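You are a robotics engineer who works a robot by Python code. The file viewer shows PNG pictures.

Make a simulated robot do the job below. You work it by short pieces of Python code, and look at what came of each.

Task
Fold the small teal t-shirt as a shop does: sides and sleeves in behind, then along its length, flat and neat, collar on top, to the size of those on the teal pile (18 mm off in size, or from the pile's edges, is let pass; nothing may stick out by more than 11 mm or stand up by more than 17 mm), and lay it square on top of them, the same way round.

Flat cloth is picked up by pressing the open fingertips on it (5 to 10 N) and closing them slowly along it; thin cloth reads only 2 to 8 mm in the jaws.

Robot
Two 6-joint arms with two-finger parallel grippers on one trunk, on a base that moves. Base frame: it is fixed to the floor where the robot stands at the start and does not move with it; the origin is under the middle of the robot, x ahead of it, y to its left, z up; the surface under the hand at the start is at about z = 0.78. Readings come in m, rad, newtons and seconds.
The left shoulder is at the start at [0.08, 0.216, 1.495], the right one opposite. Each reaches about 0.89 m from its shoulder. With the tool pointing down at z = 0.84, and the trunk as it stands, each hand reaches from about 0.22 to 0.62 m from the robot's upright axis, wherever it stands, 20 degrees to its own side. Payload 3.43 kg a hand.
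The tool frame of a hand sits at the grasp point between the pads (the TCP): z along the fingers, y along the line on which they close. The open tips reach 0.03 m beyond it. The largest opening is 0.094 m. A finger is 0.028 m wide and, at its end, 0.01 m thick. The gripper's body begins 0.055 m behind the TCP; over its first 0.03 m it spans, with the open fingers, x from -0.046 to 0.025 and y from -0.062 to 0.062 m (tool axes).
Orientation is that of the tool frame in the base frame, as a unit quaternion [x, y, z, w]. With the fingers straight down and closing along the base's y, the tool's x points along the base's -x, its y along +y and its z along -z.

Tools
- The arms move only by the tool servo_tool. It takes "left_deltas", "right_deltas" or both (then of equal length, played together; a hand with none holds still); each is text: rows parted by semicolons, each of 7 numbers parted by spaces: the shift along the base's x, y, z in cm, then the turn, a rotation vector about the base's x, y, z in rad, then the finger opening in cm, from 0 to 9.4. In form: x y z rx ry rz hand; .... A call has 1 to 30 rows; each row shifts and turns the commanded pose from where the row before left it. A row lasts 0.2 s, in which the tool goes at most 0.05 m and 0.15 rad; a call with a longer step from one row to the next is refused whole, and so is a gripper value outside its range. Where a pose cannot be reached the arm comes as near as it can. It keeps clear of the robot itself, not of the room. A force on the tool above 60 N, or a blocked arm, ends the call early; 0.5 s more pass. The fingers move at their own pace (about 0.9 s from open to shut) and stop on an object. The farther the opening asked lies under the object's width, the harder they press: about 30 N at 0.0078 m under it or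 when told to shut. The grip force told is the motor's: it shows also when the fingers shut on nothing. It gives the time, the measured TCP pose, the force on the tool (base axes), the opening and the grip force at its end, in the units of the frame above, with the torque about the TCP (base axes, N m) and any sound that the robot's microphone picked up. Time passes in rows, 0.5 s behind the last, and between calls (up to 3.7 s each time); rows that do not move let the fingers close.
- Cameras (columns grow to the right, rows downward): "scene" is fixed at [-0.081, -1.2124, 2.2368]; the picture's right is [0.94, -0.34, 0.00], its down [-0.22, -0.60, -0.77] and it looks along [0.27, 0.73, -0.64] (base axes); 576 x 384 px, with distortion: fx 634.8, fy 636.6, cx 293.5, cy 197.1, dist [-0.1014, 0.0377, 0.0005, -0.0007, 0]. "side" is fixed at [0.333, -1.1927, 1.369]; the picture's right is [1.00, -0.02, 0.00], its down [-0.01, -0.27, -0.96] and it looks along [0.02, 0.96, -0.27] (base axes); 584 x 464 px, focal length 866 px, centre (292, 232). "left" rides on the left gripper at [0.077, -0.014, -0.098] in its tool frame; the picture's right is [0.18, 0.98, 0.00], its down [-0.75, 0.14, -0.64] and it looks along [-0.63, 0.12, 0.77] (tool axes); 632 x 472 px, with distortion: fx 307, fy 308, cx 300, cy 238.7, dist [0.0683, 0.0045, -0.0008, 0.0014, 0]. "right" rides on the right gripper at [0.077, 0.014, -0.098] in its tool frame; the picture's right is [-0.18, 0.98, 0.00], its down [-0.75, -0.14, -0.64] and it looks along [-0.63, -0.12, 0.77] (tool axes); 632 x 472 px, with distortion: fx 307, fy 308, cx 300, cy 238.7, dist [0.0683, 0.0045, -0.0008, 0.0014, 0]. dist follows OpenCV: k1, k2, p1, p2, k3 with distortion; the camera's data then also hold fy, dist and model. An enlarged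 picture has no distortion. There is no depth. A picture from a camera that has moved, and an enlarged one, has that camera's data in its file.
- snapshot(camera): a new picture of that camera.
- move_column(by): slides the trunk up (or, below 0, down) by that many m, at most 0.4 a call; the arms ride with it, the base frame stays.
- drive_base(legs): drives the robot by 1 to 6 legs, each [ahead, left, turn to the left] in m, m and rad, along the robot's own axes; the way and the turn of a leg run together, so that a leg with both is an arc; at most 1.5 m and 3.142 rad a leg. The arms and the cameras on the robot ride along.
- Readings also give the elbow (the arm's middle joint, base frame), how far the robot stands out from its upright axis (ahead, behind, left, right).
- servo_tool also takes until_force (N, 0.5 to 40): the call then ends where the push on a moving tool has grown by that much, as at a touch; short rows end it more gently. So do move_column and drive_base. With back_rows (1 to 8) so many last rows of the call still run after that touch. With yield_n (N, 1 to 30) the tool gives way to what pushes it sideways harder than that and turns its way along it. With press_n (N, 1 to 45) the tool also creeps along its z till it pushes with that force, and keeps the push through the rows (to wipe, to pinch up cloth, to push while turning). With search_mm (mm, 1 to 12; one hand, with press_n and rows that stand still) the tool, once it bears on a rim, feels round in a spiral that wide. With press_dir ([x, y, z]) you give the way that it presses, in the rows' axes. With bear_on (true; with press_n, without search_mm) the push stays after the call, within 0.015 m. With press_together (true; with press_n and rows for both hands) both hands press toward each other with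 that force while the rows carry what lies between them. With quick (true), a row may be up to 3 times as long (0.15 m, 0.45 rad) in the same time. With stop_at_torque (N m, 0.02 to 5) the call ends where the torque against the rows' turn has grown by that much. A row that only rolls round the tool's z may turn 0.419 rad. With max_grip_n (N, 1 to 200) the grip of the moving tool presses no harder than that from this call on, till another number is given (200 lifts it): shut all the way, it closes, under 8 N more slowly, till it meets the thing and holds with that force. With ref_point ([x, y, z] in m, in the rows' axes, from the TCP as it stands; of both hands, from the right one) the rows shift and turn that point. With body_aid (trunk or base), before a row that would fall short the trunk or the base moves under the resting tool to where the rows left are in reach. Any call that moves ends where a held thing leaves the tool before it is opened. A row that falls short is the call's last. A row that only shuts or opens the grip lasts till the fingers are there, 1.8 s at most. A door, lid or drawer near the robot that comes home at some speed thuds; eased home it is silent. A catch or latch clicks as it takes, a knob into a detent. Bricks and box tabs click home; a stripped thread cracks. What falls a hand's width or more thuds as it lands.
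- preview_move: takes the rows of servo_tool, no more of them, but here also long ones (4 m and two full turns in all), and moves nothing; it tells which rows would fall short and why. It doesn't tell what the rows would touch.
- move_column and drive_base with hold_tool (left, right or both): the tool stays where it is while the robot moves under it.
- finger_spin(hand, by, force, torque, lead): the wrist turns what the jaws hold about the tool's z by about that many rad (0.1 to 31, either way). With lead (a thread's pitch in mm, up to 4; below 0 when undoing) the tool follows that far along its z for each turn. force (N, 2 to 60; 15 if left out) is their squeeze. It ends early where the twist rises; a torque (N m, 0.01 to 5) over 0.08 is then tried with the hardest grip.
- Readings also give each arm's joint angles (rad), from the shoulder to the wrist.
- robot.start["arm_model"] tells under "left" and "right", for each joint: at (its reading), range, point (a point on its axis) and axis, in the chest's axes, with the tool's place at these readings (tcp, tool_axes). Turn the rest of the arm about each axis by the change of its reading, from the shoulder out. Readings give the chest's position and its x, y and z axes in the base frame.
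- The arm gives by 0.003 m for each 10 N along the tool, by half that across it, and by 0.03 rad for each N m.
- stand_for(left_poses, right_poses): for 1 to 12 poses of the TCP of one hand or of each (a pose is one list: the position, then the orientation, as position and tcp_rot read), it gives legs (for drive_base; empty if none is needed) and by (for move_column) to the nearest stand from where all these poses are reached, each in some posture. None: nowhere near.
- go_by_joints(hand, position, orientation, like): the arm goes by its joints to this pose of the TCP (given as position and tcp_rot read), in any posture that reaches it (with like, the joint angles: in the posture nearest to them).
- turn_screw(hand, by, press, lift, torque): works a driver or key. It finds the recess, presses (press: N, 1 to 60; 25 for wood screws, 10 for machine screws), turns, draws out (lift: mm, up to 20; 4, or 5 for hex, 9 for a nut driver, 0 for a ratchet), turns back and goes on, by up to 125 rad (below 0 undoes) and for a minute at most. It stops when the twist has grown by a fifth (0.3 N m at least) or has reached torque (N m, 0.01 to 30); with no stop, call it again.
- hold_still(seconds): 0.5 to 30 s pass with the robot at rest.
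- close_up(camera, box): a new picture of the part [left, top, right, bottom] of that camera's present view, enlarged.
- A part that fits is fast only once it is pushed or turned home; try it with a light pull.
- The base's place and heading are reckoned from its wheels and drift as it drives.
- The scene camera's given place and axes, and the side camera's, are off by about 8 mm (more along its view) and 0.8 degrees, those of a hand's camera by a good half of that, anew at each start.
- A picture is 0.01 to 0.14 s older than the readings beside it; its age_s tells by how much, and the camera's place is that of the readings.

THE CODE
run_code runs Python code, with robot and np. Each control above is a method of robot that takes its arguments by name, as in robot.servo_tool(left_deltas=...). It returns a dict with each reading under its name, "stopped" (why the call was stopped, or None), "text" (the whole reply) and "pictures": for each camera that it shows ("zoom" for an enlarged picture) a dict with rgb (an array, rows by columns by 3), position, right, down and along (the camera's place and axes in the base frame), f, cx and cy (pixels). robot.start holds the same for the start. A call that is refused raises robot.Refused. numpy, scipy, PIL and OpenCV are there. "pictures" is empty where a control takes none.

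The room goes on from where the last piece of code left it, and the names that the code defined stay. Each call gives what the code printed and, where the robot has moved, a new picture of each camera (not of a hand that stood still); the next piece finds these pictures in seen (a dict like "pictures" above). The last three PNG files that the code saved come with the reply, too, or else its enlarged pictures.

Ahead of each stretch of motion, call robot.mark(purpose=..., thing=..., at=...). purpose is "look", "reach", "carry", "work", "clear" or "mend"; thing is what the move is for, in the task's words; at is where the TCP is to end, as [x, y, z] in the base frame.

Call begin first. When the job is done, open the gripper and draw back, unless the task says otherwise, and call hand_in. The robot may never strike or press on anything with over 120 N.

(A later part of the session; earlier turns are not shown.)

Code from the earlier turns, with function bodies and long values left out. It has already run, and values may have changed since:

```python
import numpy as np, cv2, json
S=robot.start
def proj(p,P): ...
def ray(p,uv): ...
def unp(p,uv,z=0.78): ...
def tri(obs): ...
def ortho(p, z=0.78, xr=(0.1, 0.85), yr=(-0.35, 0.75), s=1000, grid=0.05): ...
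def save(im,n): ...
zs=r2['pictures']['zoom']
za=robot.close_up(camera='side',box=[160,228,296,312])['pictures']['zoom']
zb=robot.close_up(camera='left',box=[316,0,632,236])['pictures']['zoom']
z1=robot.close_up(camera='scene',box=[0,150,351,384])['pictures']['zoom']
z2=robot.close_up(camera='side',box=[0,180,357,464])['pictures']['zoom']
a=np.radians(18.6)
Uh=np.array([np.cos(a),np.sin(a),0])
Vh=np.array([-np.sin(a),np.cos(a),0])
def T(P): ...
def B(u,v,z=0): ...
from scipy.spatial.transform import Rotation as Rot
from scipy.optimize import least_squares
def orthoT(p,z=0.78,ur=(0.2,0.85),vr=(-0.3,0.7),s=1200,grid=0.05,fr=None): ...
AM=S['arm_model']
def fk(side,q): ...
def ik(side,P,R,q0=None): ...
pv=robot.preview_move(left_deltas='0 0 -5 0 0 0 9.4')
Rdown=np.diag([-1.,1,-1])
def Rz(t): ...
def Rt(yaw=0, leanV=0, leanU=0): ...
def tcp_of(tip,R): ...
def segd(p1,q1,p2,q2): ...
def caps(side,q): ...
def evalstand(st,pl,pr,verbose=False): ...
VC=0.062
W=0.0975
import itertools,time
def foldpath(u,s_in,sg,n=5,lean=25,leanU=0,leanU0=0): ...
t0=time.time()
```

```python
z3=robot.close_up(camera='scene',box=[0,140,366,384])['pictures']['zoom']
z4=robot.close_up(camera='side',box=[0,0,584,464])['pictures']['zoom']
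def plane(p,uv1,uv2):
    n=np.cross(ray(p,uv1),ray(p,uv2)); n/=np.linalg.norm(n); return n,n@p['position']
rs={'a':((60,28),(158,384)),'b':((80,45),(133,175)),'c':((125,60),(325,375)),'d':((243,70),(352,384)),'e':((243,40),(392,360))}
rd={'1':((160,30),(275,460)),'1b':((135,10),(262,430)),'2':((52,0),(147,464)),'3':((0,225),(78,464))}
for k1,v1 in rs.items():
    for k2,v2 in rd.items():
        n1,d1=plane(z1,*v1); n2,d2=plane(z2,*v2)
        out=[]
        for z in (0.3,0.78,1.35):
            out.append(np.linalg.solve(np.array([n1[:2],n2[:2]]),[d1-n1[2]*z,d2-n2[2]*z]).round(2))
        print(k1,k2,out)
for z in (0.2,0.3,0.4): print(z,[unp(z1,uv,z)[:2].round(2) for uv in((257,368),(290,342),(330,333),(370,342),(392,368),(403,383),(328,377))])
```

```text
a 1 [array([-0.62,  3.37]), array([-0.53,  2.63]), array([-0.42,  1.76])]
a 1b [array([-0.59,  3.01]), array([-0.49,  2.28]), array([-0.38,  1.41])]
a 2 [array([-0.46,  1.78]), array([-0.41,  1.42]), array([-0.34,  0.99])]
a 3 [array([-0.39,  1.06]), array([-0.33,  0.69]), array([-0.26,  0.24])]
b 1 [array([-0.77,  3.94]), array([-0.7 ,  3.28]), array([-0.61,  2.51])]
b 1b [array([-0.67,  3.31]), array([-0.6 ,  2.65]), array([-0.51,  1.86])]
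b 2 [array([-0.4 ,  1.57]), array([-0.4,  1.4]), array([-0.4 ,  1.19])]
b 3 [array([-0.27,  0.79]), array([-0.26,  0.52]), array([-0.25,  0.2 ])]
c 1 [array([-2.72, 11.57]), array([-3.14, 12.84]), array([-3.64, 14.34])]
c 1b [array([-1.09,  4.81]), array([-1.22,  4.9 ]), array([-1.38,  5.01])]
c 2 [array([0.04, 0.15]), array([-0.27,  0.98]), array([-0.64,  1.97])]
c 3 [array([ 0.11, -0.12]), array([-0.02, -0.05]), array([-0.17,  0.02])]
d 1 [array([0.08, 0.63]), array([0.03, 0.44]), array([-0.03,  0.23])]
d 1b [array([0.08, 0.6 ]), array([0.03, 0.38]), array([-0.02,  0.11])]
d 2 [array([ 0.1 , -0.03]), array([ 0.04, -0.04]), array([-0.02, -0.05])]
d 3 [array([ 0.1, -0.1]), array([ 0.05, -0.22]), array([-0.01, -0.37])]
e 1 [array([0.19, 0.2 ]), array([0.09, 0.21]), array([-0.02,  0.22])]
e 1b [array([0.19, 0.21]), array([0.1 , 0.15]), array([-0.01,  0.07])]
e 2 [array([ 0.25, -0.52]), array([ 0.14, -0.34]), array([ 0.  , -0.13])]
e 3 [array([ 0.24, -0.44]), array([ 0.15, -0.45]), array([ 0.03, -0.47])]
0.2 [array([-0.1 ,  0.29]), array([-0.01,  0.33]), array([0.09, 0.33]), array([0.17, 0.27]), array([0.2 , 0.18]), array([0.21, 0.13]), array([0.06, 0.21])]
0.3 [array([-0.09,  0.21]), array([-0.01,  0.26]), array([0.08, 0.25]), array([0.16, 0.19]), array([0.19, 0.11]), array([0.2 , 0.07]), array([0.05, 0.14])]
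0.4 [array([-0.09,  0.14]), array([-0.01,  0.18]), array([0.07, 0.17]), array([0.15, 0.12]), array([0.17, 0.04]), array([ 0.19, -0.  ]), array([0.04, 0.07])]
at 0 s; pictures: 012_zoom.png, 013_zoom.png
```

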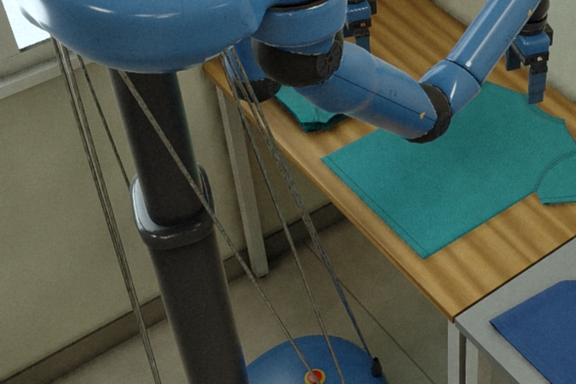

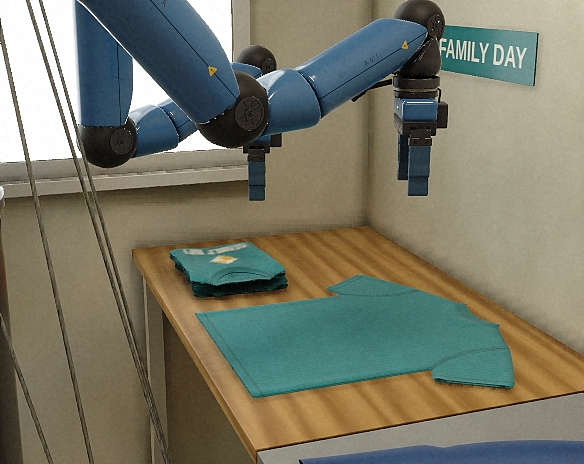

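```python
from scipy.spatial.transform import Slerp
RT=Rz(a)   # table axes -> base axes
state=dict(S)
def upd(r):
    for k,v in r.items():
        if k not in('pictures',): state[k]=v
    return r
def cur(side):
    return RT.T@np.array(state[side+'_position']), RT.T@Rot.from_quat(state[side+'_tcp_rot']).as_matrix()
def show(r=None):
    if r is not None: print('stopped:',r['stopped'])
    for s in('left','right'):
        p,R=cur(s); print(s,'tip',(p+0.03*R[:,2]).round(4),'z',R[:,2].round(3),'y',R[:,1].round(3),'F',(RT.T@np.array(state[s+'_ft_force'])).round(1),'w',state[s+'_grip_width'],'g',state[s+'_grasp_force'])
    print('base',state.get('robot x, y, heading'),'chest',state.get('chest position'),'t',state['clock'])
def rows(side,poses,start=None):
    p0,R0=cur(side) if start is None else start; out=[]
    for p,R,w in poses:
        d=RT@(np.asarray(p)-p0)*100; rv=RT@Rot.from_matrix(R@R0.T).as_rotvec()
        out.append(' '.join('%.3f'%x for x in d)+' '+' '.join('%.4f'%x for x in rv)+' %.2f'%(w*100)); p0,R0=np.asarray(p),R
    return '; '.join(out)
def go(L=None,R=None,preview=False,**kw):
    args={}
    if L is not None: args['left_deltas']=rows('left',L)
    if R is not None: args['right_deltas']=rows('right',R)
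    if preview:
        r=robot.preview_move(**args); print(r['text']); return r
    r=upd(robot.servo_tool(**args,**kw)); show(r); return r
def glide(side,tip,R,w,n,via=None,w0=None,start=None):
    # smooth path of the fingertip centre from the present pose; via = Bezier control points
    p0,R0=cur(side) if start is None else start; t0=p0+0.03*R0[:,2]
    if w0 is None: w0=state[side+'_grip_width']
    C=np.array([t0]+list(via or [])+[tip],float); sl=Slerp([0,1],Rot.from_matrix([R0,R])); out=[]
    for i in range(1,n+1):
        t=i/n; t=0.5*t+0.5*(3*t*t-2*t**3); Q=C.copy()
        while len(Q)>1: Q=(1-t)*Q[:-1]+t*Q[1:]
        Ri=sl(min(t,1)).as_matrix(); out.append((Q[0]-0.03*Ri[:,2],Ri,float(np.clip(w0+(w-w0)*t,0,0.094))))
    return out
def leg_to(ub,vb,h):
    x,y,th=state['robot x, y, heading']; tg=B(ub,vb)[:2]; dth=np.radians(h)+a-th
    d=Rz(-th)[:2,:2]@(tg-np.array([x,y]))
    if abs(dth)>1e-4:
        A=np.array([[np.sin(dth),-(1-np.cos(dth))],[1-np.cos(dth),np.sin(dth)]])/dth; d=np.linalg.solve(A,d)
    return [float(d[0]),float(d[1]),float(dth)]
far=foldpath(0.653,0.237,-1,n=5,leanU=-12,lean=20); near=foldpath(0.294,0.14,-1,n=5,lean=15)
far[0]=(far[0][0]+[0,-0.016,0],far[0][1])
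for st in((0,0.13,-45,1.35),(0,0.15,-50,1.34),(0.01,0.16,-50,1.34),(0.01,0.17,-52,1.33),(0.02,0.17,-50,1.33)): print(st,evalstand(st,far,near))
print(leg_to(0.01,0.16,-50))
```

```text
(0, 0.13, -45, 1.35) (0.0075, np.float64(0.051), np.float64(-0.08))
(0, 0.15, -50, 1.34) (0.001, np.float64(0.053), np.float64(-0.08))
(0.01, 0.16, -50, 1.34) (0.0009, np.float64(0.062), np.float64(-0.08))
(0.01, 0.17, -52, 1.33) (0.0, np.float64(0.064), np.float64(0.07))
(0.02, 0.17, -50, 1.33) (0.0, np.float64(0.072), np.float64(0.06))
[-0.08087121610307947, 0.14052412097765382, -0.5470333851262195]
at 0 s; pictures: none, as the robot has not moved
```

```python
def pv_at(st,L,R):
    ub,vb,h,zc=st; x,y,th=state['robot x, y, heading']; o0=T([x,y,state['chest position'][2]]); Rm=Rz(th-a-np.radians(h))
    f=lambda ps:[(Rm@(p[0]-np.array([ub,vb,zc]))+o0,Rm@p[1],0.03) for p in ps]
    return go(f(L),f(R),preview=True)
_=pv_at((0.02,0.17,-50,1.33),far,near)
print(evalstand((0.02,0.17,-50,1.33),far,near,True))
```

```text
right hand would fall short: row 4, 5 (row 4: the arm would meet the robot's body; short by 0.006 m and 0.017 rad; no clear posture reaches the last pose from here; it does with the base 0.0 m ahead and 0.1 to the left; it does with the tool turned by [0.175, 0.192, 0.0] rad about the base axes; with body_aid the robot looks for a place from which the rows are in reach)
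[ 0.06  0.9   0.    0.41  0.   -1.32  0.81] [-0.75  0.1   0.    1.72 -0.   -1.83 -0.12] 0.118 0.0
[ 0.09  0.57  0.    1.3  -0.11 -1.76  0.76] [-0.78  0.11  0.    1.8  -0.   -1.91 -0.09] 0.084 0.0
[ 0.22  0.39  0.    1.71 -0.14 -1.93  0.6 ] [-0.86  0.12  0.    1.83  0.   -1.95 -0.01] 0.088 0.0
[ 0.5   0.17  0.    1.9   0.08 -1.81  0.42] [-1.01  0.12  0.    1.79 -0.14 -1.93  0.09] 0.09 0.0
[ 0.7   0.05  0.    1.75  0.3  -1.53  0.24] [-1.12  0.13  0.    1.69 -0.27 -1.88  0.17] 0.072 0.0
(0.0, np.float64(0.072), np.float64(0.06))
at 0 s; pictures: scene, side
```

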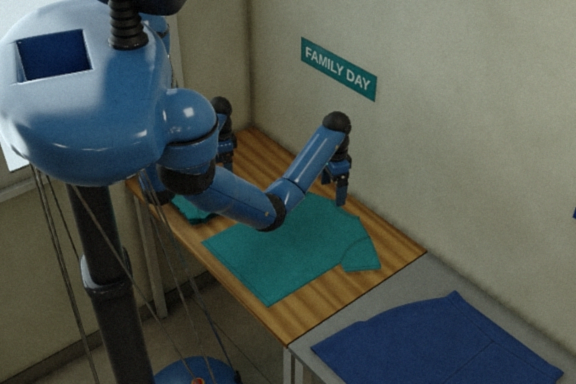

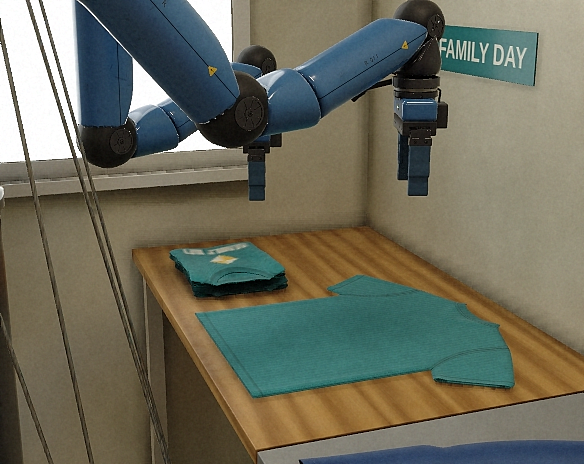

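```python
def pv_at(st,L,R,short=True):
    ub,vb,h,zc=st; x,y,th=state['robot x, y, heading']; o0=T([x,y,state['chest position'][2]]); Rm=Rz(th-a-np.radians(h))
    f=lambda ps:[(Rm@(p[0]-np.array([ub,vb,zc]))+o0,Rm@p[1],0.03) for p in ps]
    args={}
    if L is not None: args['left_deltas']=rows('left',f(L))
    if R is not None: args['right_deltas']=rows('right',f(R))
    t=robot.preview_move(**args)['text']
    return t[:130] if short else t
print(pv_at((0.02,0.17,-50,1.33),None,near))
for st in((0.02,0.17,-50,1.36),(0.02,0.17,-45,1.33),(0.03,0.14,-40,1.34),(0.0,0.17,-55,1.33),(0.02,0.2,-55,1.32),(0.02,0.22,-58,1.30),(0.04,0.13,-35,1.34),(0.04,0.16,-42,1.34)):
    print(st,evalstand(st,far,near),pv_at(st,far,near))
```

```text
right hand would fall short: row 4, 5 (row 4: the arm would meet the robot's body; short by 0.006 m and 0.017 rad; no clear postur
(0.02, 0.17, -50, 1.36) (0.0082, np.float64(0.071), np.float64(-0.08)) left hand would fall short: row 1 (row 1: the arm is stretched; short by 0.01 m and 0.017 rad; another posture of the arm reaches 
(0.02, 0.17, -45, 1.33) (0.0099, np.float64(0.086), np.float64(-0.08)) left hand would fall short: row 1 (row 1: the arm is stretched; short by 0.012 m and 0.017 rad; another posture of the arm reaches
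(0.03, 0.14, -40, 1.34) (0.0071, np.float64(0.076), np.float64(-0.08)) left hand would fall short: row 1 (row 1: the arm is stretched; short by 0.008 m and 0.017 rad; another posture of the arm reaches
(0.0, 0.17, -55, 1.33) (0.0, np.float64(0.054), np.float64(0.09)) right hand would fall short: row 4, 5 (row 4: the arm would meet the robot's body; short by 0.019 m and 0.087 rad; no clear postur
(0.02, 0.2, -55, 1.32) (0.0, np.float64(0.082), np.float64(0.04)) right hand would fall short: row 5 (row 5: the arm would meet the robot's body; short by 0.03 m and 0.14 rad; no clear posture rea
(0.02, 0.22, -58, 1.3) (0.0012, np.float64(0.089), np.float64(0.0)) right hand would fall short: row 5 (row 5: the arm would meet the robot's body; short by 0.027 m and 0.122 rad; no clear posture r
(0.04, 0.13, -35, 1.34) (0.0107, np.float64(0.081), np.float64(-0.08)) left hand would fall short: row 1 (row 1: the arm is stretched; short by 0.016 m and 0.017 rad; another posture of the arm reaches
(0.04, 0.16, -42, 1.34) (0.0072, np.float64(0.088), np.float64(-0.08)) left hand would fall short: row 1 (row 1: the arm is stretched; short by 0.008 m and 0.017 rad; another posture of the arm reaches
at 0 s; pictures: scene, side
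```

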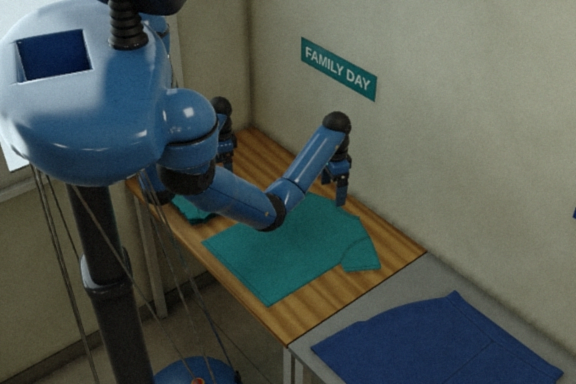

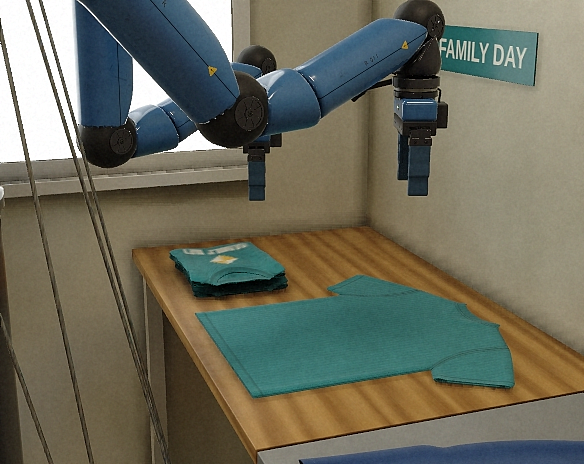

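```python
def ok_chest(side,P,R):
    x,y,th=state['robot x, y, heading']; o0=T([x,y,state['chest position'][2]]); Rm=Rz(th-a)
    t=robot.preview_move(**{side+'_deltas':rows(side,[(Rm@np.array(P)+o0,Rm@R,0.03)])})['text']
    return t
for dz in (-0.52,-0.44):
  for y in (-0.1,-0.05,0,0.05,0.1,0.15,0.2,0.25):
    s=''
    for x in (0.2,0.225,0.25,0.275,0.3,0.325,0.35,0.375,0.4):
        t=ok_chest('right',[x,y,dz],Rz(0.87)@Rdown)
        s+=' '+('ok ' if 'every' in t else 'BOD' if "robot's body" in t else 'arm' if 'other' in t[:90] else 'lim')
    print(dz,y,s)
```

```text
-0.52 -0.1  lim lim lim lim lim lim ok  ok  ok 
-0.52 -0.05  lim lim lim lim lim ok  ok  ok  ok 
-0.52 0  lim lim lim ok  ok  ok  ok  ok  ok 
-0.52 0.05  lim lim ok  ok  ok  ok  ok  ok  ok 
-0.52 0.1  BOD BOD BOD BOD ok  ok  ok  ok  ok 
-0.52 0.15  BOD BOD BOD BOD BOD ok  ok  ok  ok 
-0.52 0.2  BOD BOD BOD BOD BOD BOD ok  ok  ok 
-0.52 0.25  BOD BOD BOD BOD BOD BOD BOD BOD ok 
-0.44 -0.1  lim lim lim lim lim lim lim lim lim
-0.44 -0.05  lim lim lim lim lim lim lim lim lim
-0.44 0  lim lim lim lim lim lim lim lim lim
-0.44 0.05  lim lim lim lim lim lim lim lim lim
-0.44 0.1  lim lim lim lim lim lim lim lim ok 
-0.44 0.15  lim lim lim lim lim lim ok  ok  ok 
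-0.44 0.2  lim lim lim lim lim BOD ok  ok  ok 
-0.44 0.25  lim lim lim BOD BOD BOD BOD BOD ok
at 0 s; pictures: scene, side
```

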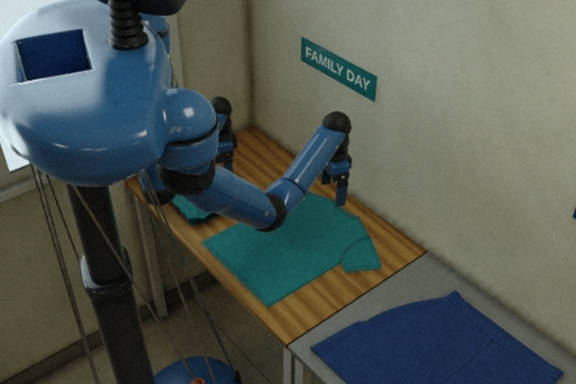

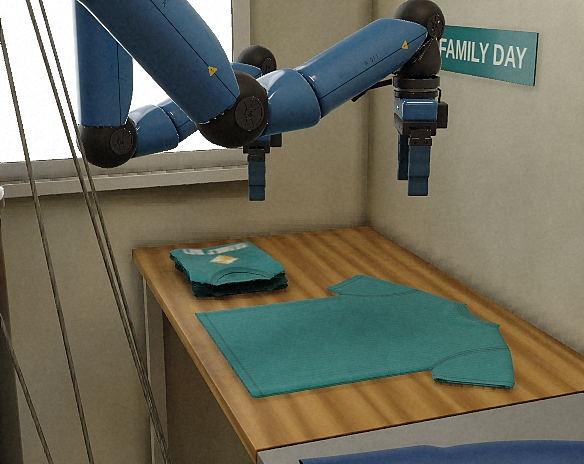

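```python
AM['left']['range'][0][0]=-0.99; AM['right']['range'][0][0]=-0.99
far=foldpath(0.653,0.237,-1,n=5,leanU=-12,lean=20); near=foldpath(0.294,0.14,-1,n=5,lean=0)
far[0]=(far[0][0]+[0,-0.016,0],far[0][1]); near[0]=(near[0][0]+[0,-0.016,0],near[0][1]); near[-1]=(near[-1][0]+[0,0.03,0],near[-1][1])
out=[]
for ub in(0.02,0.04):
  for h in(-40,-45,-50,-55):
    for vb in (0.14,0.17,0.2,0.23):
      for zc in(1.31,1.33):
        e=evalstand((ub,vb,h,zc),far[::2],near[::2])
        if e[0]<0.003: out.append((float(e[2]),float(e[1]),float(e[0]),ub,vb,h,zc))
for o in sorted(out)[::-1][:10]: print(o)
```

```text
at 0 s; pictures: none, as the robot has not moved
```

```python
print(AM['left']['range'][0],AM['right']['range'][0])
def search(far,near,farhand,ubs,vbs,hs,zs_,k=6):
    out=[]
    for ub in ubs:
      for h in hs:
        for vb in vbs:
          for zc in zs_:
            e=evalstand((ub,vb,h,zc),*((far,near) if farhand=='left' else (near,far)))
            out.append((round(-float(e[0]),3),round(min(float(e[2]),float(e[1])*2),3),float(e[2]),float(e[1]),ub,vb,h,zc))
    for o in sorted(out)[::-1][:k]: print(o)
for l0 in (0,-8):
  for nl in (0,-10):
    far=foldpath(0.653,0.237,-1,n=3,leanU=-12-l0,lean=15,leanU0=l0); near=foldpath(0.294,0.14,-1,n=3,lean=0,leanU=nl)
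    far[0]=(far[0][0]+[0,-0.016,0],far[0][1]); near[0]=(near[0][0]+[0,-0.016,0],near[0][1]); near[-1]=(near[-1][0]+[0,0.03,0],near[-1][1])
    print(l0,nl); search(far,near,'left',(0.0,0.03),(0.1,0.14,0.18,0.22,0.26),(-30,-38,-46,-54),(1.30,1.34),k=4)
```

```text
[-0.99, 1.8675] [-0.99, 1.8675]
0 0
(-0.005, 0.0, 0.0, 0.101, 0.03, 0.22, -54, 1.3)
(-0.009, 0.0, 0.0, 0.092, 0.03, 0.18, -46, 1.3)
(-0.02, 0.0, 0.0, 0.072, 0.0, 0.18, -54, 1.3)
(-0.02, 0.0, 0.0, 0.066, 0.0, 0.14, -46, 1.3)
0 -10
(-0.0, 0.01, 0.01, 0.104, 0.03, 0.22, -54, 1.3)
(-0.002, 0.0, 0.0, 0.096, 0.03, 0.18, -46, 1.3)
(-0.021, 0.0, 0.0, 0.082, 0.0, 0.18, -54, 1.3)
(-0.022, 0.0, 0.0, 0.101, 0.03, 0.18, -54, 1.34)
-8 0
(-0.0, 0.03, 0.03, 0.115, 0.03, 0.22, -54, 1.34)
(-0.0, 0.01, 0.01, 0.107, 0.03, 0.18, -46, 1.34)
(-0.0, 0.0, 0.0, 0.094, 0.0, 0.22, -54, 1.3)
(-0.002, 0.0, 0.0, 0.099, 0.03, 0.14, -38, 1.34)
-8 -10
(-0.0, 0.03, 0.03, 0.099, 0.0, 0.22, -54, 1.3)
(-0.0, 0.02, 0.02, 0.118, 0.03, 0.22, -54, 1.34)
(-0.0, 0.01, 0.01, 0.104, 0.03, 0.22, -54, 1.3)
(-0.0, 0.01, 0.01, 0.09, 0.0, 0.18, -46, 1.3)
at 0 s; pictures: none, as the robot has not moved
```

```python
for nl,nle in ((-10,0),(-15,10)):
    far=foldpath(0.653,0.237,-1,n=3,leanU=-12,lean=15); near=foldpath(0.294,0.14,-1,n=3,lean=nle,leanU=nl)
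    far[0]=(far[0][0]+[0,-0.016,0],far[0][1]); near[0]=(near[0][0]+[0,-0.016,0],near[0][1]); near[-1]=(near[-1][0]+[0,0.03,0],near[-1][1])
    print(nl); search(far,near,'left',(0.04,0.055),(0.16,0.18,0.2,0.22,0.24,0.26),(-42,-47,-52,-57),(1.31,1.335),k=6)
```

```text
-10
(-0.0, 0.02, 0.02, 0.116, 0.055, 0.2, -47, 1.31)
(-0.0, 0.01, 0.01, 0.121, 0.055, 0.24, -57, 1.31)
(-0.0, 0.01, 0.01, 0.119, 0.055, 0.22, -52, 1.31)
(-0.002, 0.0, 0.0, 0.115, 0.055, 0.22, -57, 1.335)
(-0.002, 0.0, 0.0, 0.111, 0.04, 0.22, -57, 1.335)
(-0.002, 0.0, 0.0, 0.106, 0.055, 0.22, -57, 1.31)
-15
(-0.016, 0.0, 0.0, 0.123, 0.055, 0.24, -57, 1.31)
(-0.019, 0.0, 0.0, 0.123, 0.055, 0.22, -52, 1.31)
(-0.023, 0.0, 0.0, 0.123, 0.055, 0.2, -47, 1.31)
(-0.03, 0.0, 0.0, 0.127, 0.055, 0.22, -57, 1.335)
(-0.03, 0.0, 0.0, 0.124, 0.04, 0.22, -57, 1.335)
(-0.03, 0.0, 0.0, 0.118, 0.055, 0.22, -57, 1.31)
at 0 s; pictures: none, as the robot has not moved
```

```python
def sidepath(sg,fl0=-4,fl=-14,nl0=0,nl=-12,flean=12,nlean=0,n=3):
    far=foldpath(0.653,0.237,sg,n=n,leanU=fl-fl0,lean=flean,leanU0=fl0); near=foldpath(0.294,0.14,sg,n=n,lean=nlean,leanU=nl-nl0,leanU0=nl0)
    far[0]=(far[0][0]+[0,sg*0.016,0],far[0][1]); near[0]=(near[0][0]+[0,sg*0.016,0],near[0][1])
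    R=Rt(0,sg*8,nl); near.append((tcp_of(near[-1][0]+0.03*near[-1][1][:,2]+[0,-sg*0.035,0],R),R)); far.append((far[-1][0]+[0,-sg*0.035,0],far[-1][1]))
    return far,near
far,near=sidepath(-1)
search(far,near,'left',(0.04,0.05),(0.18,0.2,0.22,0.24),(-42,-46,-50,-54),(1.30,1.32,1.34),k=8)
far2,near2=sidepath(1)
search(far2,near2,'left',(0.02,0.05),(0.26,0.29,0.32),(-15,-22,-29,-36),(1.30,1.34),k=6)
```

```text
(-0.0, 0.11, 0.11, 0.129, 0.05, 0.22, -54, 1.34)
(-0.0, 0.09, 0.09, 0.125, 0.05, 0.2, -50, 1.34)
(-0.0, 0.07, 0.07, 0.119, 0.04, 0.22, -54, 1.32)
(-0.0, 0.07, 0.07, 0.115, 0.04, 0.2, -50, 1.32)
(-0.0, 0.07, 0.07, 0.111, 0.04, 0.18, -46, 1.32)
(-0.0, 0.06, 0.06, 0.122, 0.05, 0.22, -54, 1.32)
(-0.0, 0.06, 0.06, 0.121, 0.05, 0.18, -46, 1.34)
(-0.0, 0.06, 0.06, 0.118, 0.05, 0.2, -50, 1.32)
(-0.002, -0.08, -0.08, 0.086, 0.05, 0.32, -36, 1.3)
(-0.005, -0.08, -0.08, 0.081, 0.05, 0.29, -29, 1.3)
(-0.008, -0.08, -0.08, 0.074, 0.05, 0.26, -22, 1.3)
(-0.012, -0.08, -0.08, 0.082, 0.02, 0.32, -36, 1.3)
(-0.013, -0.08, -0.08, 0.104, 0.05, 0.32, -36, 1.34)
(-0.014, 0.0, 0.0, 0.061, 0.02, 0.26, -29, 1.3)
at 0 s; pictures: none, as the robot has not moved
```

```python
st1=(0.045,0.21,-52,1.325)
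print(evalstand(st1,far,near),pv_at(st1,far,near))
robot.mark(purpose='reach',thing='right sleeve and hem corner of the teal t-shirt',at=list(B(0.653,-0.19,0.81)))
r=upd(robot.drive_base(legs=[leg_to(*st1[:3])])); show(r); print(r['text'])
```

```text
(0.0, np.float64(0.12), np.float64(0.08)) every row is in reach
stopped: None
left tip [0.5412 0.2139 0.9918] z [ 0.  0. -1.] y [0.782 0.623 0.   ] F [-0.7  1.1 -0.1] w 0.094 g 0.0
right tip [ 0.4339 -0.174   1.077 ] z [ 0.001  0.002 -1.   ] y [0.784 0.621 0.002] F [ 0.3  0.4 -1.4] w 0.094 g 0.0
base [-0.0207, 0.2076, -0.575] chest [-0.0235, 0.2066, 1.4945] t 2.3
clock: 2.3
left_position: [0.4447, 0.3753, 1.0218]
left_tcp_rot: [0.283, 0.959, 0.0, 0.0]
left_ft_force: [-1.0, 0.8, -0.1]
left_wrist_torque: [-0.14, -0.06, -0.04]
left_grip_width: 0.094
left_grasp_force: 0.0
left_joint angles: [0.686, -0.155, 0.0, 2.147, 0.0, -1.991, -0.682]
left_elbow: [0.142, 0.343, 1.131]
right_position: [0.4667, -0.0266, 1.107]
right_tcp_rot: [0.284, 0.959, 0.001, 0.0]
right_ft_force: [0.2, 0.5, -1.4]
right_wrist_torque: [-0.14, 0.03, 0.04]
right_grip_width: 0.094
right_grasp_force: 0.0
right_joint angles: [-0.559, 0.6, 0.0, 1.391, 0.0, -1.99, 0.559]
right_elbow: [0.162, -0.02, 1.217]
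trunk travel left (down, up): [-0.826, 0.014]
robot x, y, heading: [-0.0207, 0.2076, -0.575]
stands out: [0.59, 0.4, 0.46, 0.35]
chest position: [-0.0235, 0.2066, 1.4945]
chest axes: [[0.8384, -0.545, -0.0005], [0.545, 0.8384, 0.0011], [-0.0002, -0.0012, 1.0]]
at 2 s; pictures: scene, right, left, side
```

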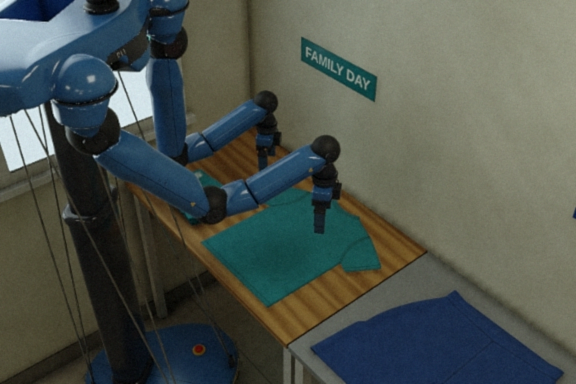

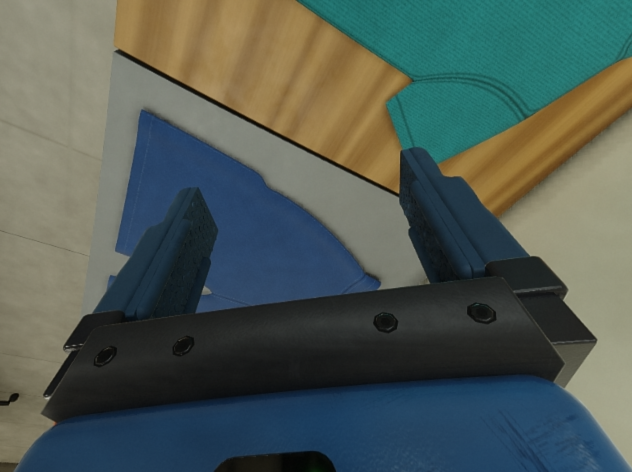

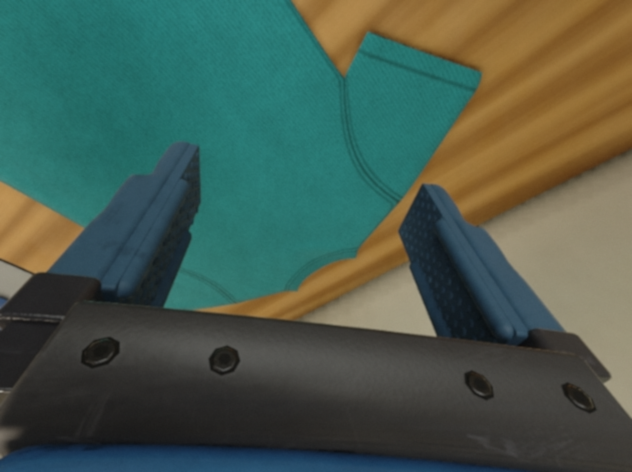

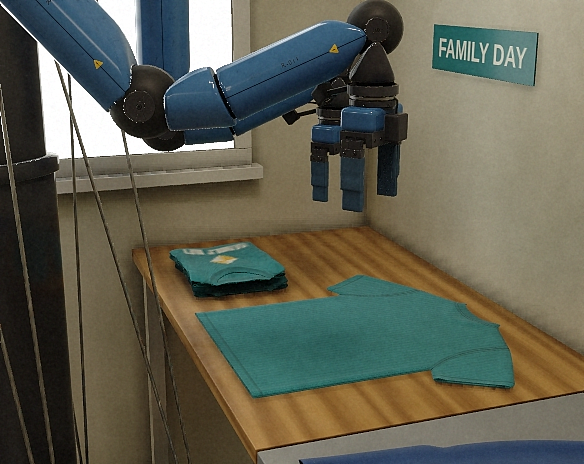

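```python
P1=dict(seen)
Lp=glide('left',[0.653,-0.188,1.0],Rt(0,0,-4),0.034,14)
Rp=glide('right',[0.294,-0.095,1.0],Rt(0,0,0),0.034,14,via=[[0.33,-0.12,1.02]])
pv=go(Lp,Rp,preview=True)
if 'every row' in pv['text']:
    r=go(Lp,Rp); P2=r['pictures']
    r=upd(robot.move_column(by=-0.17)); show(r)
```

```text
right hand would fall short: row 5 (row 5: joint 5 at its end (1 is at the shoulder); short by 0.018 m and 0.07 rad; another posture of the arm reaches the last pose; with body_aid the robot looks for a place from which the rows are in reach)
at 2 s; pictures: scene, side
```

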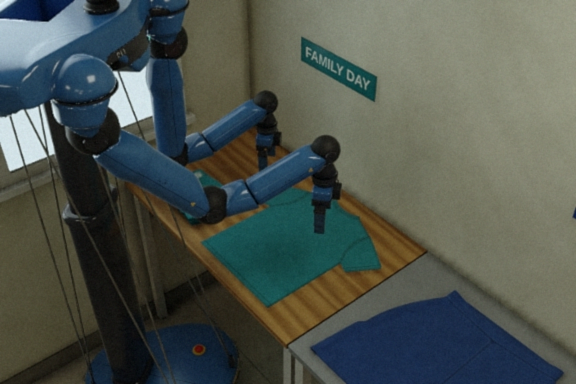

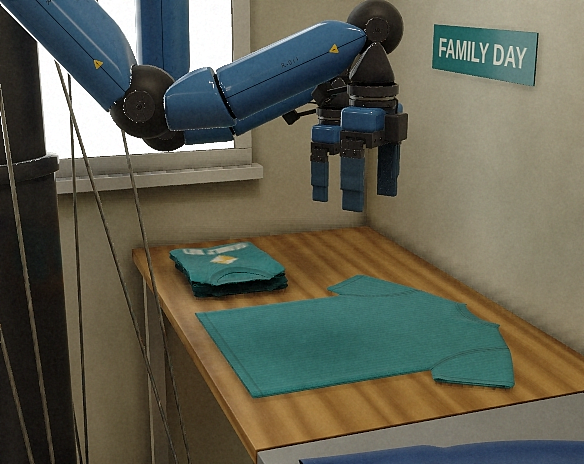

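```python
Rp=glide('right',[0.294,-0.095,0.995],Rt(0,0,0),0.034,14,via=[[0.42,-0.16,0.995]])
pv=go(Lp,Rp,preview=True)
if 'every row' in pv['text']:
    r=go(Lp,Rp); P2=r['pictures']
    r=upd(robot.move_column(by=-0.17)); show(r)
```

```text
every row is in reach
stopped: None
left tip [ 0.6534 -0.1873  0.9996] z [ 0.076  0.004 -0.997] y [0.001 1.    0.004] F [1.1 1.3 0.6] w 0.034 g 0.2
right tip [ 0.2941 -0.0937  0.9954] z [ 0.003  0.004 -1.   ] y [-0.001  1.     0.004] F [-1.5  0.2 -1.8] w 0.034 g 0.0
base [-0.0207, 0.2078, -0.575] chest [-0.0231, 0.2078, 1.4944] t 5.6
stopped: None
left tip [ 0.6536 -0.1864  0.8304] z [ 0.075  0.002 -0.997] y [0.001 1.    0.002] F [0.7 0.4 1. ] w 0.034 g 0.1
right tip [ 0.2948 -0.094   0.8262] z [ 0.003  0.004 -1.   ] y [-0.001  1.     0.004] F [-1.7 -0.2 -0.5] w 0.034 g 0.1
base [-0.0207, 0.2078, -0.575] chest [-0.0232, 0.2084, 1.3247] t 8.2
at 8 s; pictures: scene, right, left, side
```

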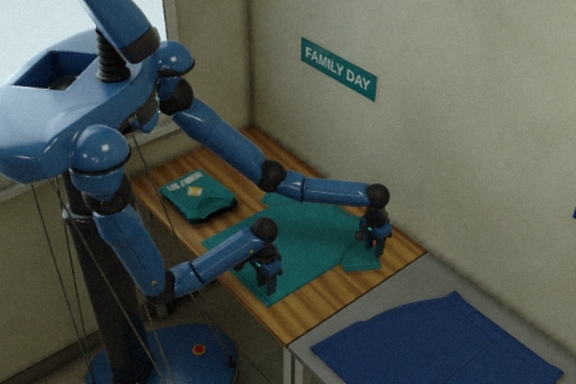

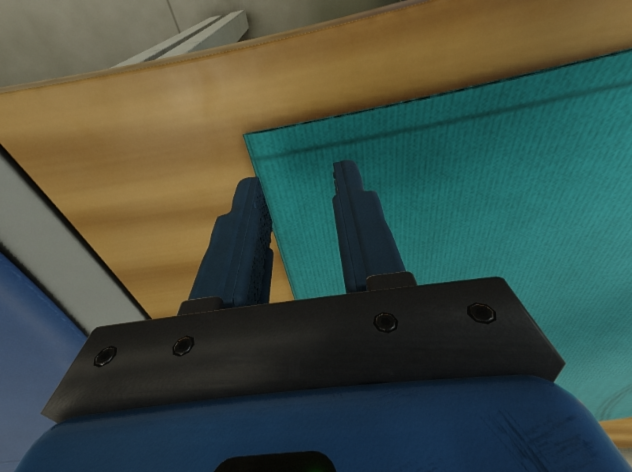

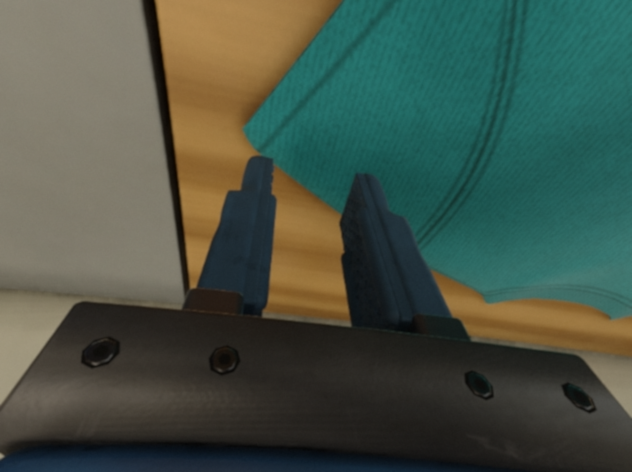

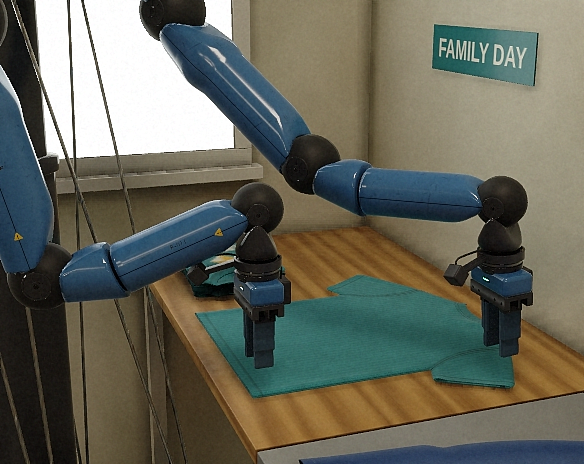

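```python
P3=dict(seen)
def tipsW(side,w=None):
    p=np.array(state[side+'_position']); R=Rot.from_quat(state[side+'_tcp_rot']).as_matrix(); w=state[side+'_grip_width'] if w is None else w
    return np.array([[p+R@np.array([x,s*(w/2+t),0.03]) for x,t in((0.014,0),(0.014,0.01),(-0.014,0.01),(-0.014,0))] for s in(-1,1)])
def overlay(p,sides,name,extra=(),sc=2):
    im=cv2.resize(p['rgb'],None,fx=sc,fy=sc,interpolation=cv2.INTER_CUBIC)
    for s in sides:
        for q in tipsW(s):
            cv2.polylines(im,[np.round((proj(p,q)+0.5)*sc-0.5).astype(np.int32)],True,(255,255,0),1)
    for e in extra:
        u=(proj(p,e)+0.5)*sc-0.5; cv2.circle(im,tuple(np.round(u).astype(int)),3,(255,0,0),-1)
    save(im,name)
zl=robot.close_up(camera='left',box=[200,80,420,244])['pictures']['zoom']
zr=robot.close_up(camera='right',box=[190,90,410,254])['pictures']['zoom']
zs2=robot.close_up(camera='side',box=[230,300,540,410])['pictures']['zoom']
overlay(zl,['left'],'o1.png',sc=1); overlay(zr,['right'],'o2.png',sc=1); overlay(zs2,['left','right'],'o3.png',sc=2)
for z in(0.776,0.78,0.784):
    print(z,'tip',T(unp(P3['left'],(244,130),z)),'hem',T(unp(P3['right'],(244,134),z)),'edge',T(unp(P3['right'],(293,298),z)))
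```

```text
0.776 tip [ 0.6555 -0.2215  0.776 ] hem [ 0.2799 -0.125   0.776 ] edge [ 0.4319 -0.1267  0.776 ]
0.78 tip [ 0.6536 -0.221   0.78  ] hem [ 0.2785 -0.124   0.78  ] edge [ 0.4271 -0.1256  0.78  ]
0.784 tip [ 0.6516 -0.2205  0.784 ] hem [ 0.2771 -0.123   0.784 ] edge [ 0.4223 -0.1246  0.784 ]
at 8 s; pictures: o1.png, o2.png, o3.png
```

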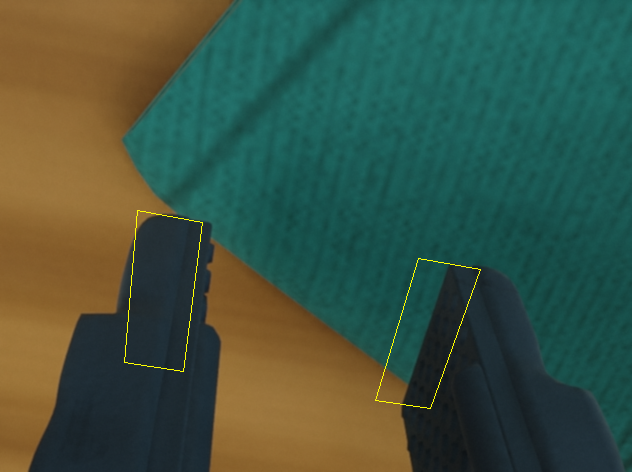

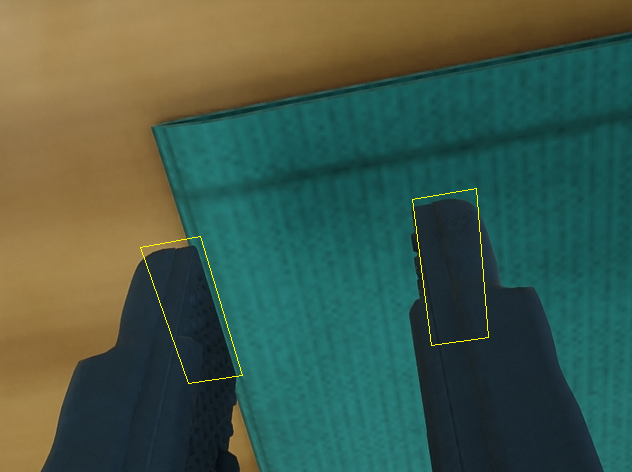

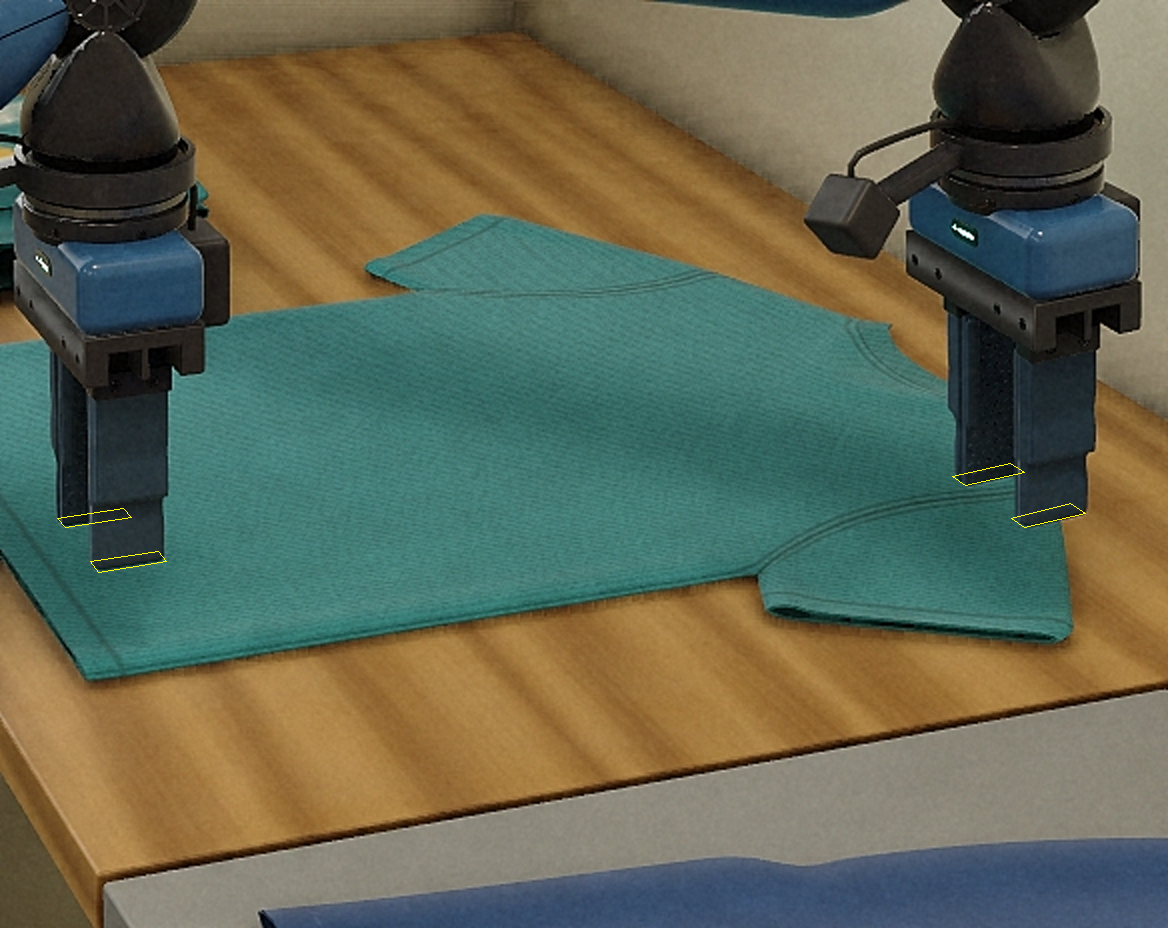

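```python
robot.mark(purpose='reach',thing='right sleeve and hem corner of the teal t-shirt',at=list(B(0.651,-0.19,0.81)))
r=go(glide('left',[0.651,-0.190,0.790],Rt(0,0,-3),0.034,5),glide('right',[0.296,-0.097,0.789],Rt(0,0,0),0.034,5))
def still(n,w): return '; '.join(['0 0 0 0 0 0 %.2f'%(w*100)]*n)
r=upd(robot.servo_tool(left_deltas=still(4,0.034),right_deltas=still(4,0.034),press_n=7)); show(r); print(r['text'])
```

```text
stopped: None
left tip [ 0.651  -0.1901  0.7898] z [ 0.047  0.002 -0.999] y [0.001 1.    0.002] F [0.3 1.5 1. ] w 0.034 g 0.0
right tip [ 0.2959 -0.0974  0.7879] z [-0.004 -0.001 -1.   ] y [-0.001  1.    -0.001] F [-2.1 -1.3  0.8] w 0.034 g 0.1
base [-0.0207, 0.2078, -0.575] chest [-0.0228, 0.208, 1.3247] t 9.7
stopped: None
left tip [ 0.6511 -0.1899  0.7834] z [ 0.047  0.    -0.999] y [0.001 1.    0.   ] F [1.1 0.2 1.9] w 0.034 g 0.0
right tip [ 0.2959 -0.097   0.7823] z [-0.004 -0.001 -1.   ] y [-0.001  1.    -0.001] F [-2.5 -0.8  6.1] w 0.034 g 0.1
base [-0.0207, 0.2078, -0.575] chest [-0.0239, 0.2085, 1.3248] t 10.8
clock: 10.8
left_position: [0.6763, 0.0272, 0.8134]
left_tcp_rot: [-0.161, 0.987, 0.004, 0.023]
left_ft_force: [1.0, 0.6, 1.9]
left_mean force: [0.45, 0.61, 0.87]
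left_wrist_torque: [-0.17, 0.37, 0.02]
left_grip_width: 0.034
left_grasp_force: 0.0
left_joint angles: [0.01, 0.834, 0.0, 0.562, -0.038, -1.368, 0.895]
left_elbow: [0.409, 0.188, 1.109]
right_position: [0.3115, 0.0025, 0.8123]
right_tcp_rot: [-0.162, 0.987, -0.001, -0.002]
right_ft_force: [-2.1, -1.5, 6.1]
right_mean force: [-1.07, -1.03, 1.17]
right_wrist_torque: [0.16, 0.07, -0.02]
right_grip_width: 0.034
right_grasp_force: 0.1
right_joint angles: [-0.625, 0.093, 0.0, 1.749, -0.003, -1.845, -0.278]
right_elbow: [-0.003, -0.013, 0.968]
left joints allow a turn about the tool's z of: [3.84, -2.094]
right joints allow a turn about the tool's z of: [3.142, -2.618]
trunk travel left (down, up): [-0.656, 0.184]
robot x, y, heading: [-0.0207, 0.2078, -0.575]
stands out: [0.74, 0.4, 0.35, 0.35]
chest position: [-0.0239, 0.2085, 1.3248]
chest axes: [[0.8387, -0.5446, 0.0005], [0.5446, 0.8387, 0.0002], [-0.0005, 0.0001, 1.0]]
at 11 s; pictures: scene, right, left, side
```

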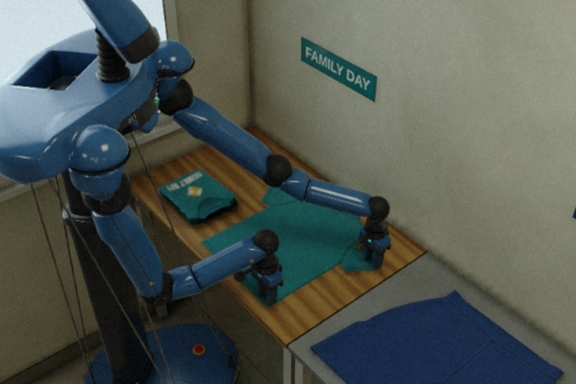

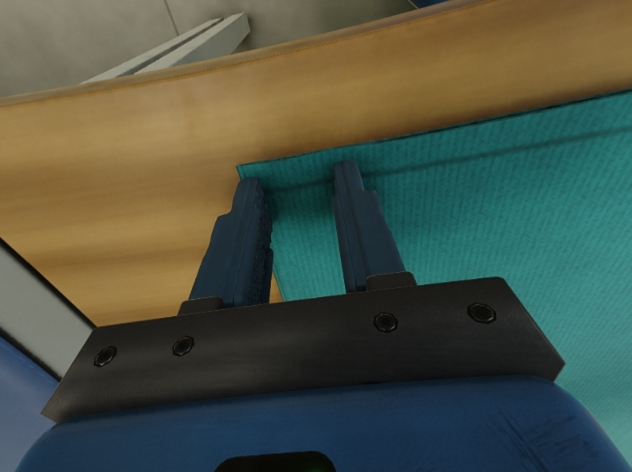

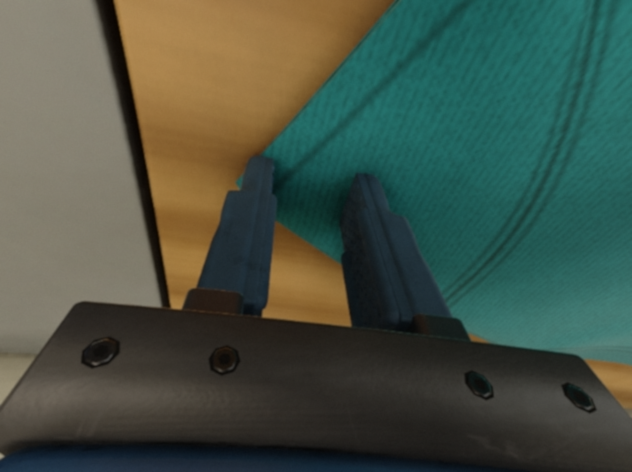

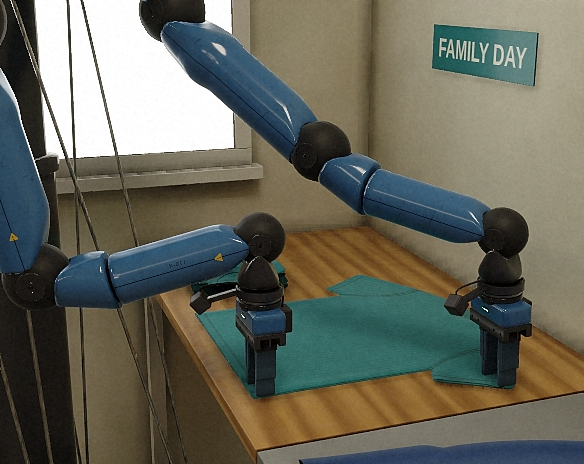

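```python
def closerows(ws,w0,dirT,pre=4,post=3,frac=1.0,wend=0.005):
    out=['0 0 0 0 0 0 %.2f'%(w0*100)]*pre; p=w0
    for w in ws:
        d=RT@np.array(dirT,float)*frac*(max(p,wend)-max(w,wend))/2*100; p=w
        out.append('%.3f %.3f %.3f 0 0 0 %.2f'%(*d,w*100))
    out+=['0 0 0 0 0 0 0']*post
    return '; '.join(out)
robot.mark(purpose='work',thing='right side and sleeve of the teal t-shirt',at=list(B(0.651,-0.176,0.812)))
cr=closerows([0.030,0.026,0.022,0.018,0.014,0.009,0.004,0],0.034,[0,1,0])
r=upd(robot.servo_tool(left_deltas=cr,right_deltas=cr,press_n=7)); show(r)
zl=robot.close_up(camera='left',box=[200,80,420,244])['pictures']['zoom']
zr=robot.close_up(camera='right',box=[190,90,410,254])['pictures']['zoom']
zs2=robot.close_up(camera='side',box=[230,300,540,410])['pictures']['zoom']
```

```text
stopped: None
left tip [ 0.6516 -0.1765  0.783 ] z [ 0.047 -0.008 -0.999] y [ 0.001  1.    -0.008] F [-0.7  0.2  6.9] w 0.0048 g 4.6
right tip [ 0.2963 -0.0826  0.7824] z [ 0.002 -0.002 -1.   ] y [ 0.001  1.    -0.002] F [-1.7 -1.5  6.9] w 0.004 g 30.0
base [-0.0207, 0.2078, -0.575] chest [-0.0244, 0.2086, 1.3247] t 18.8
at 19 s; pictures: scene, right, left, side, 187_zoom.png, 188_zoom.png, 189_zoom.png
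```

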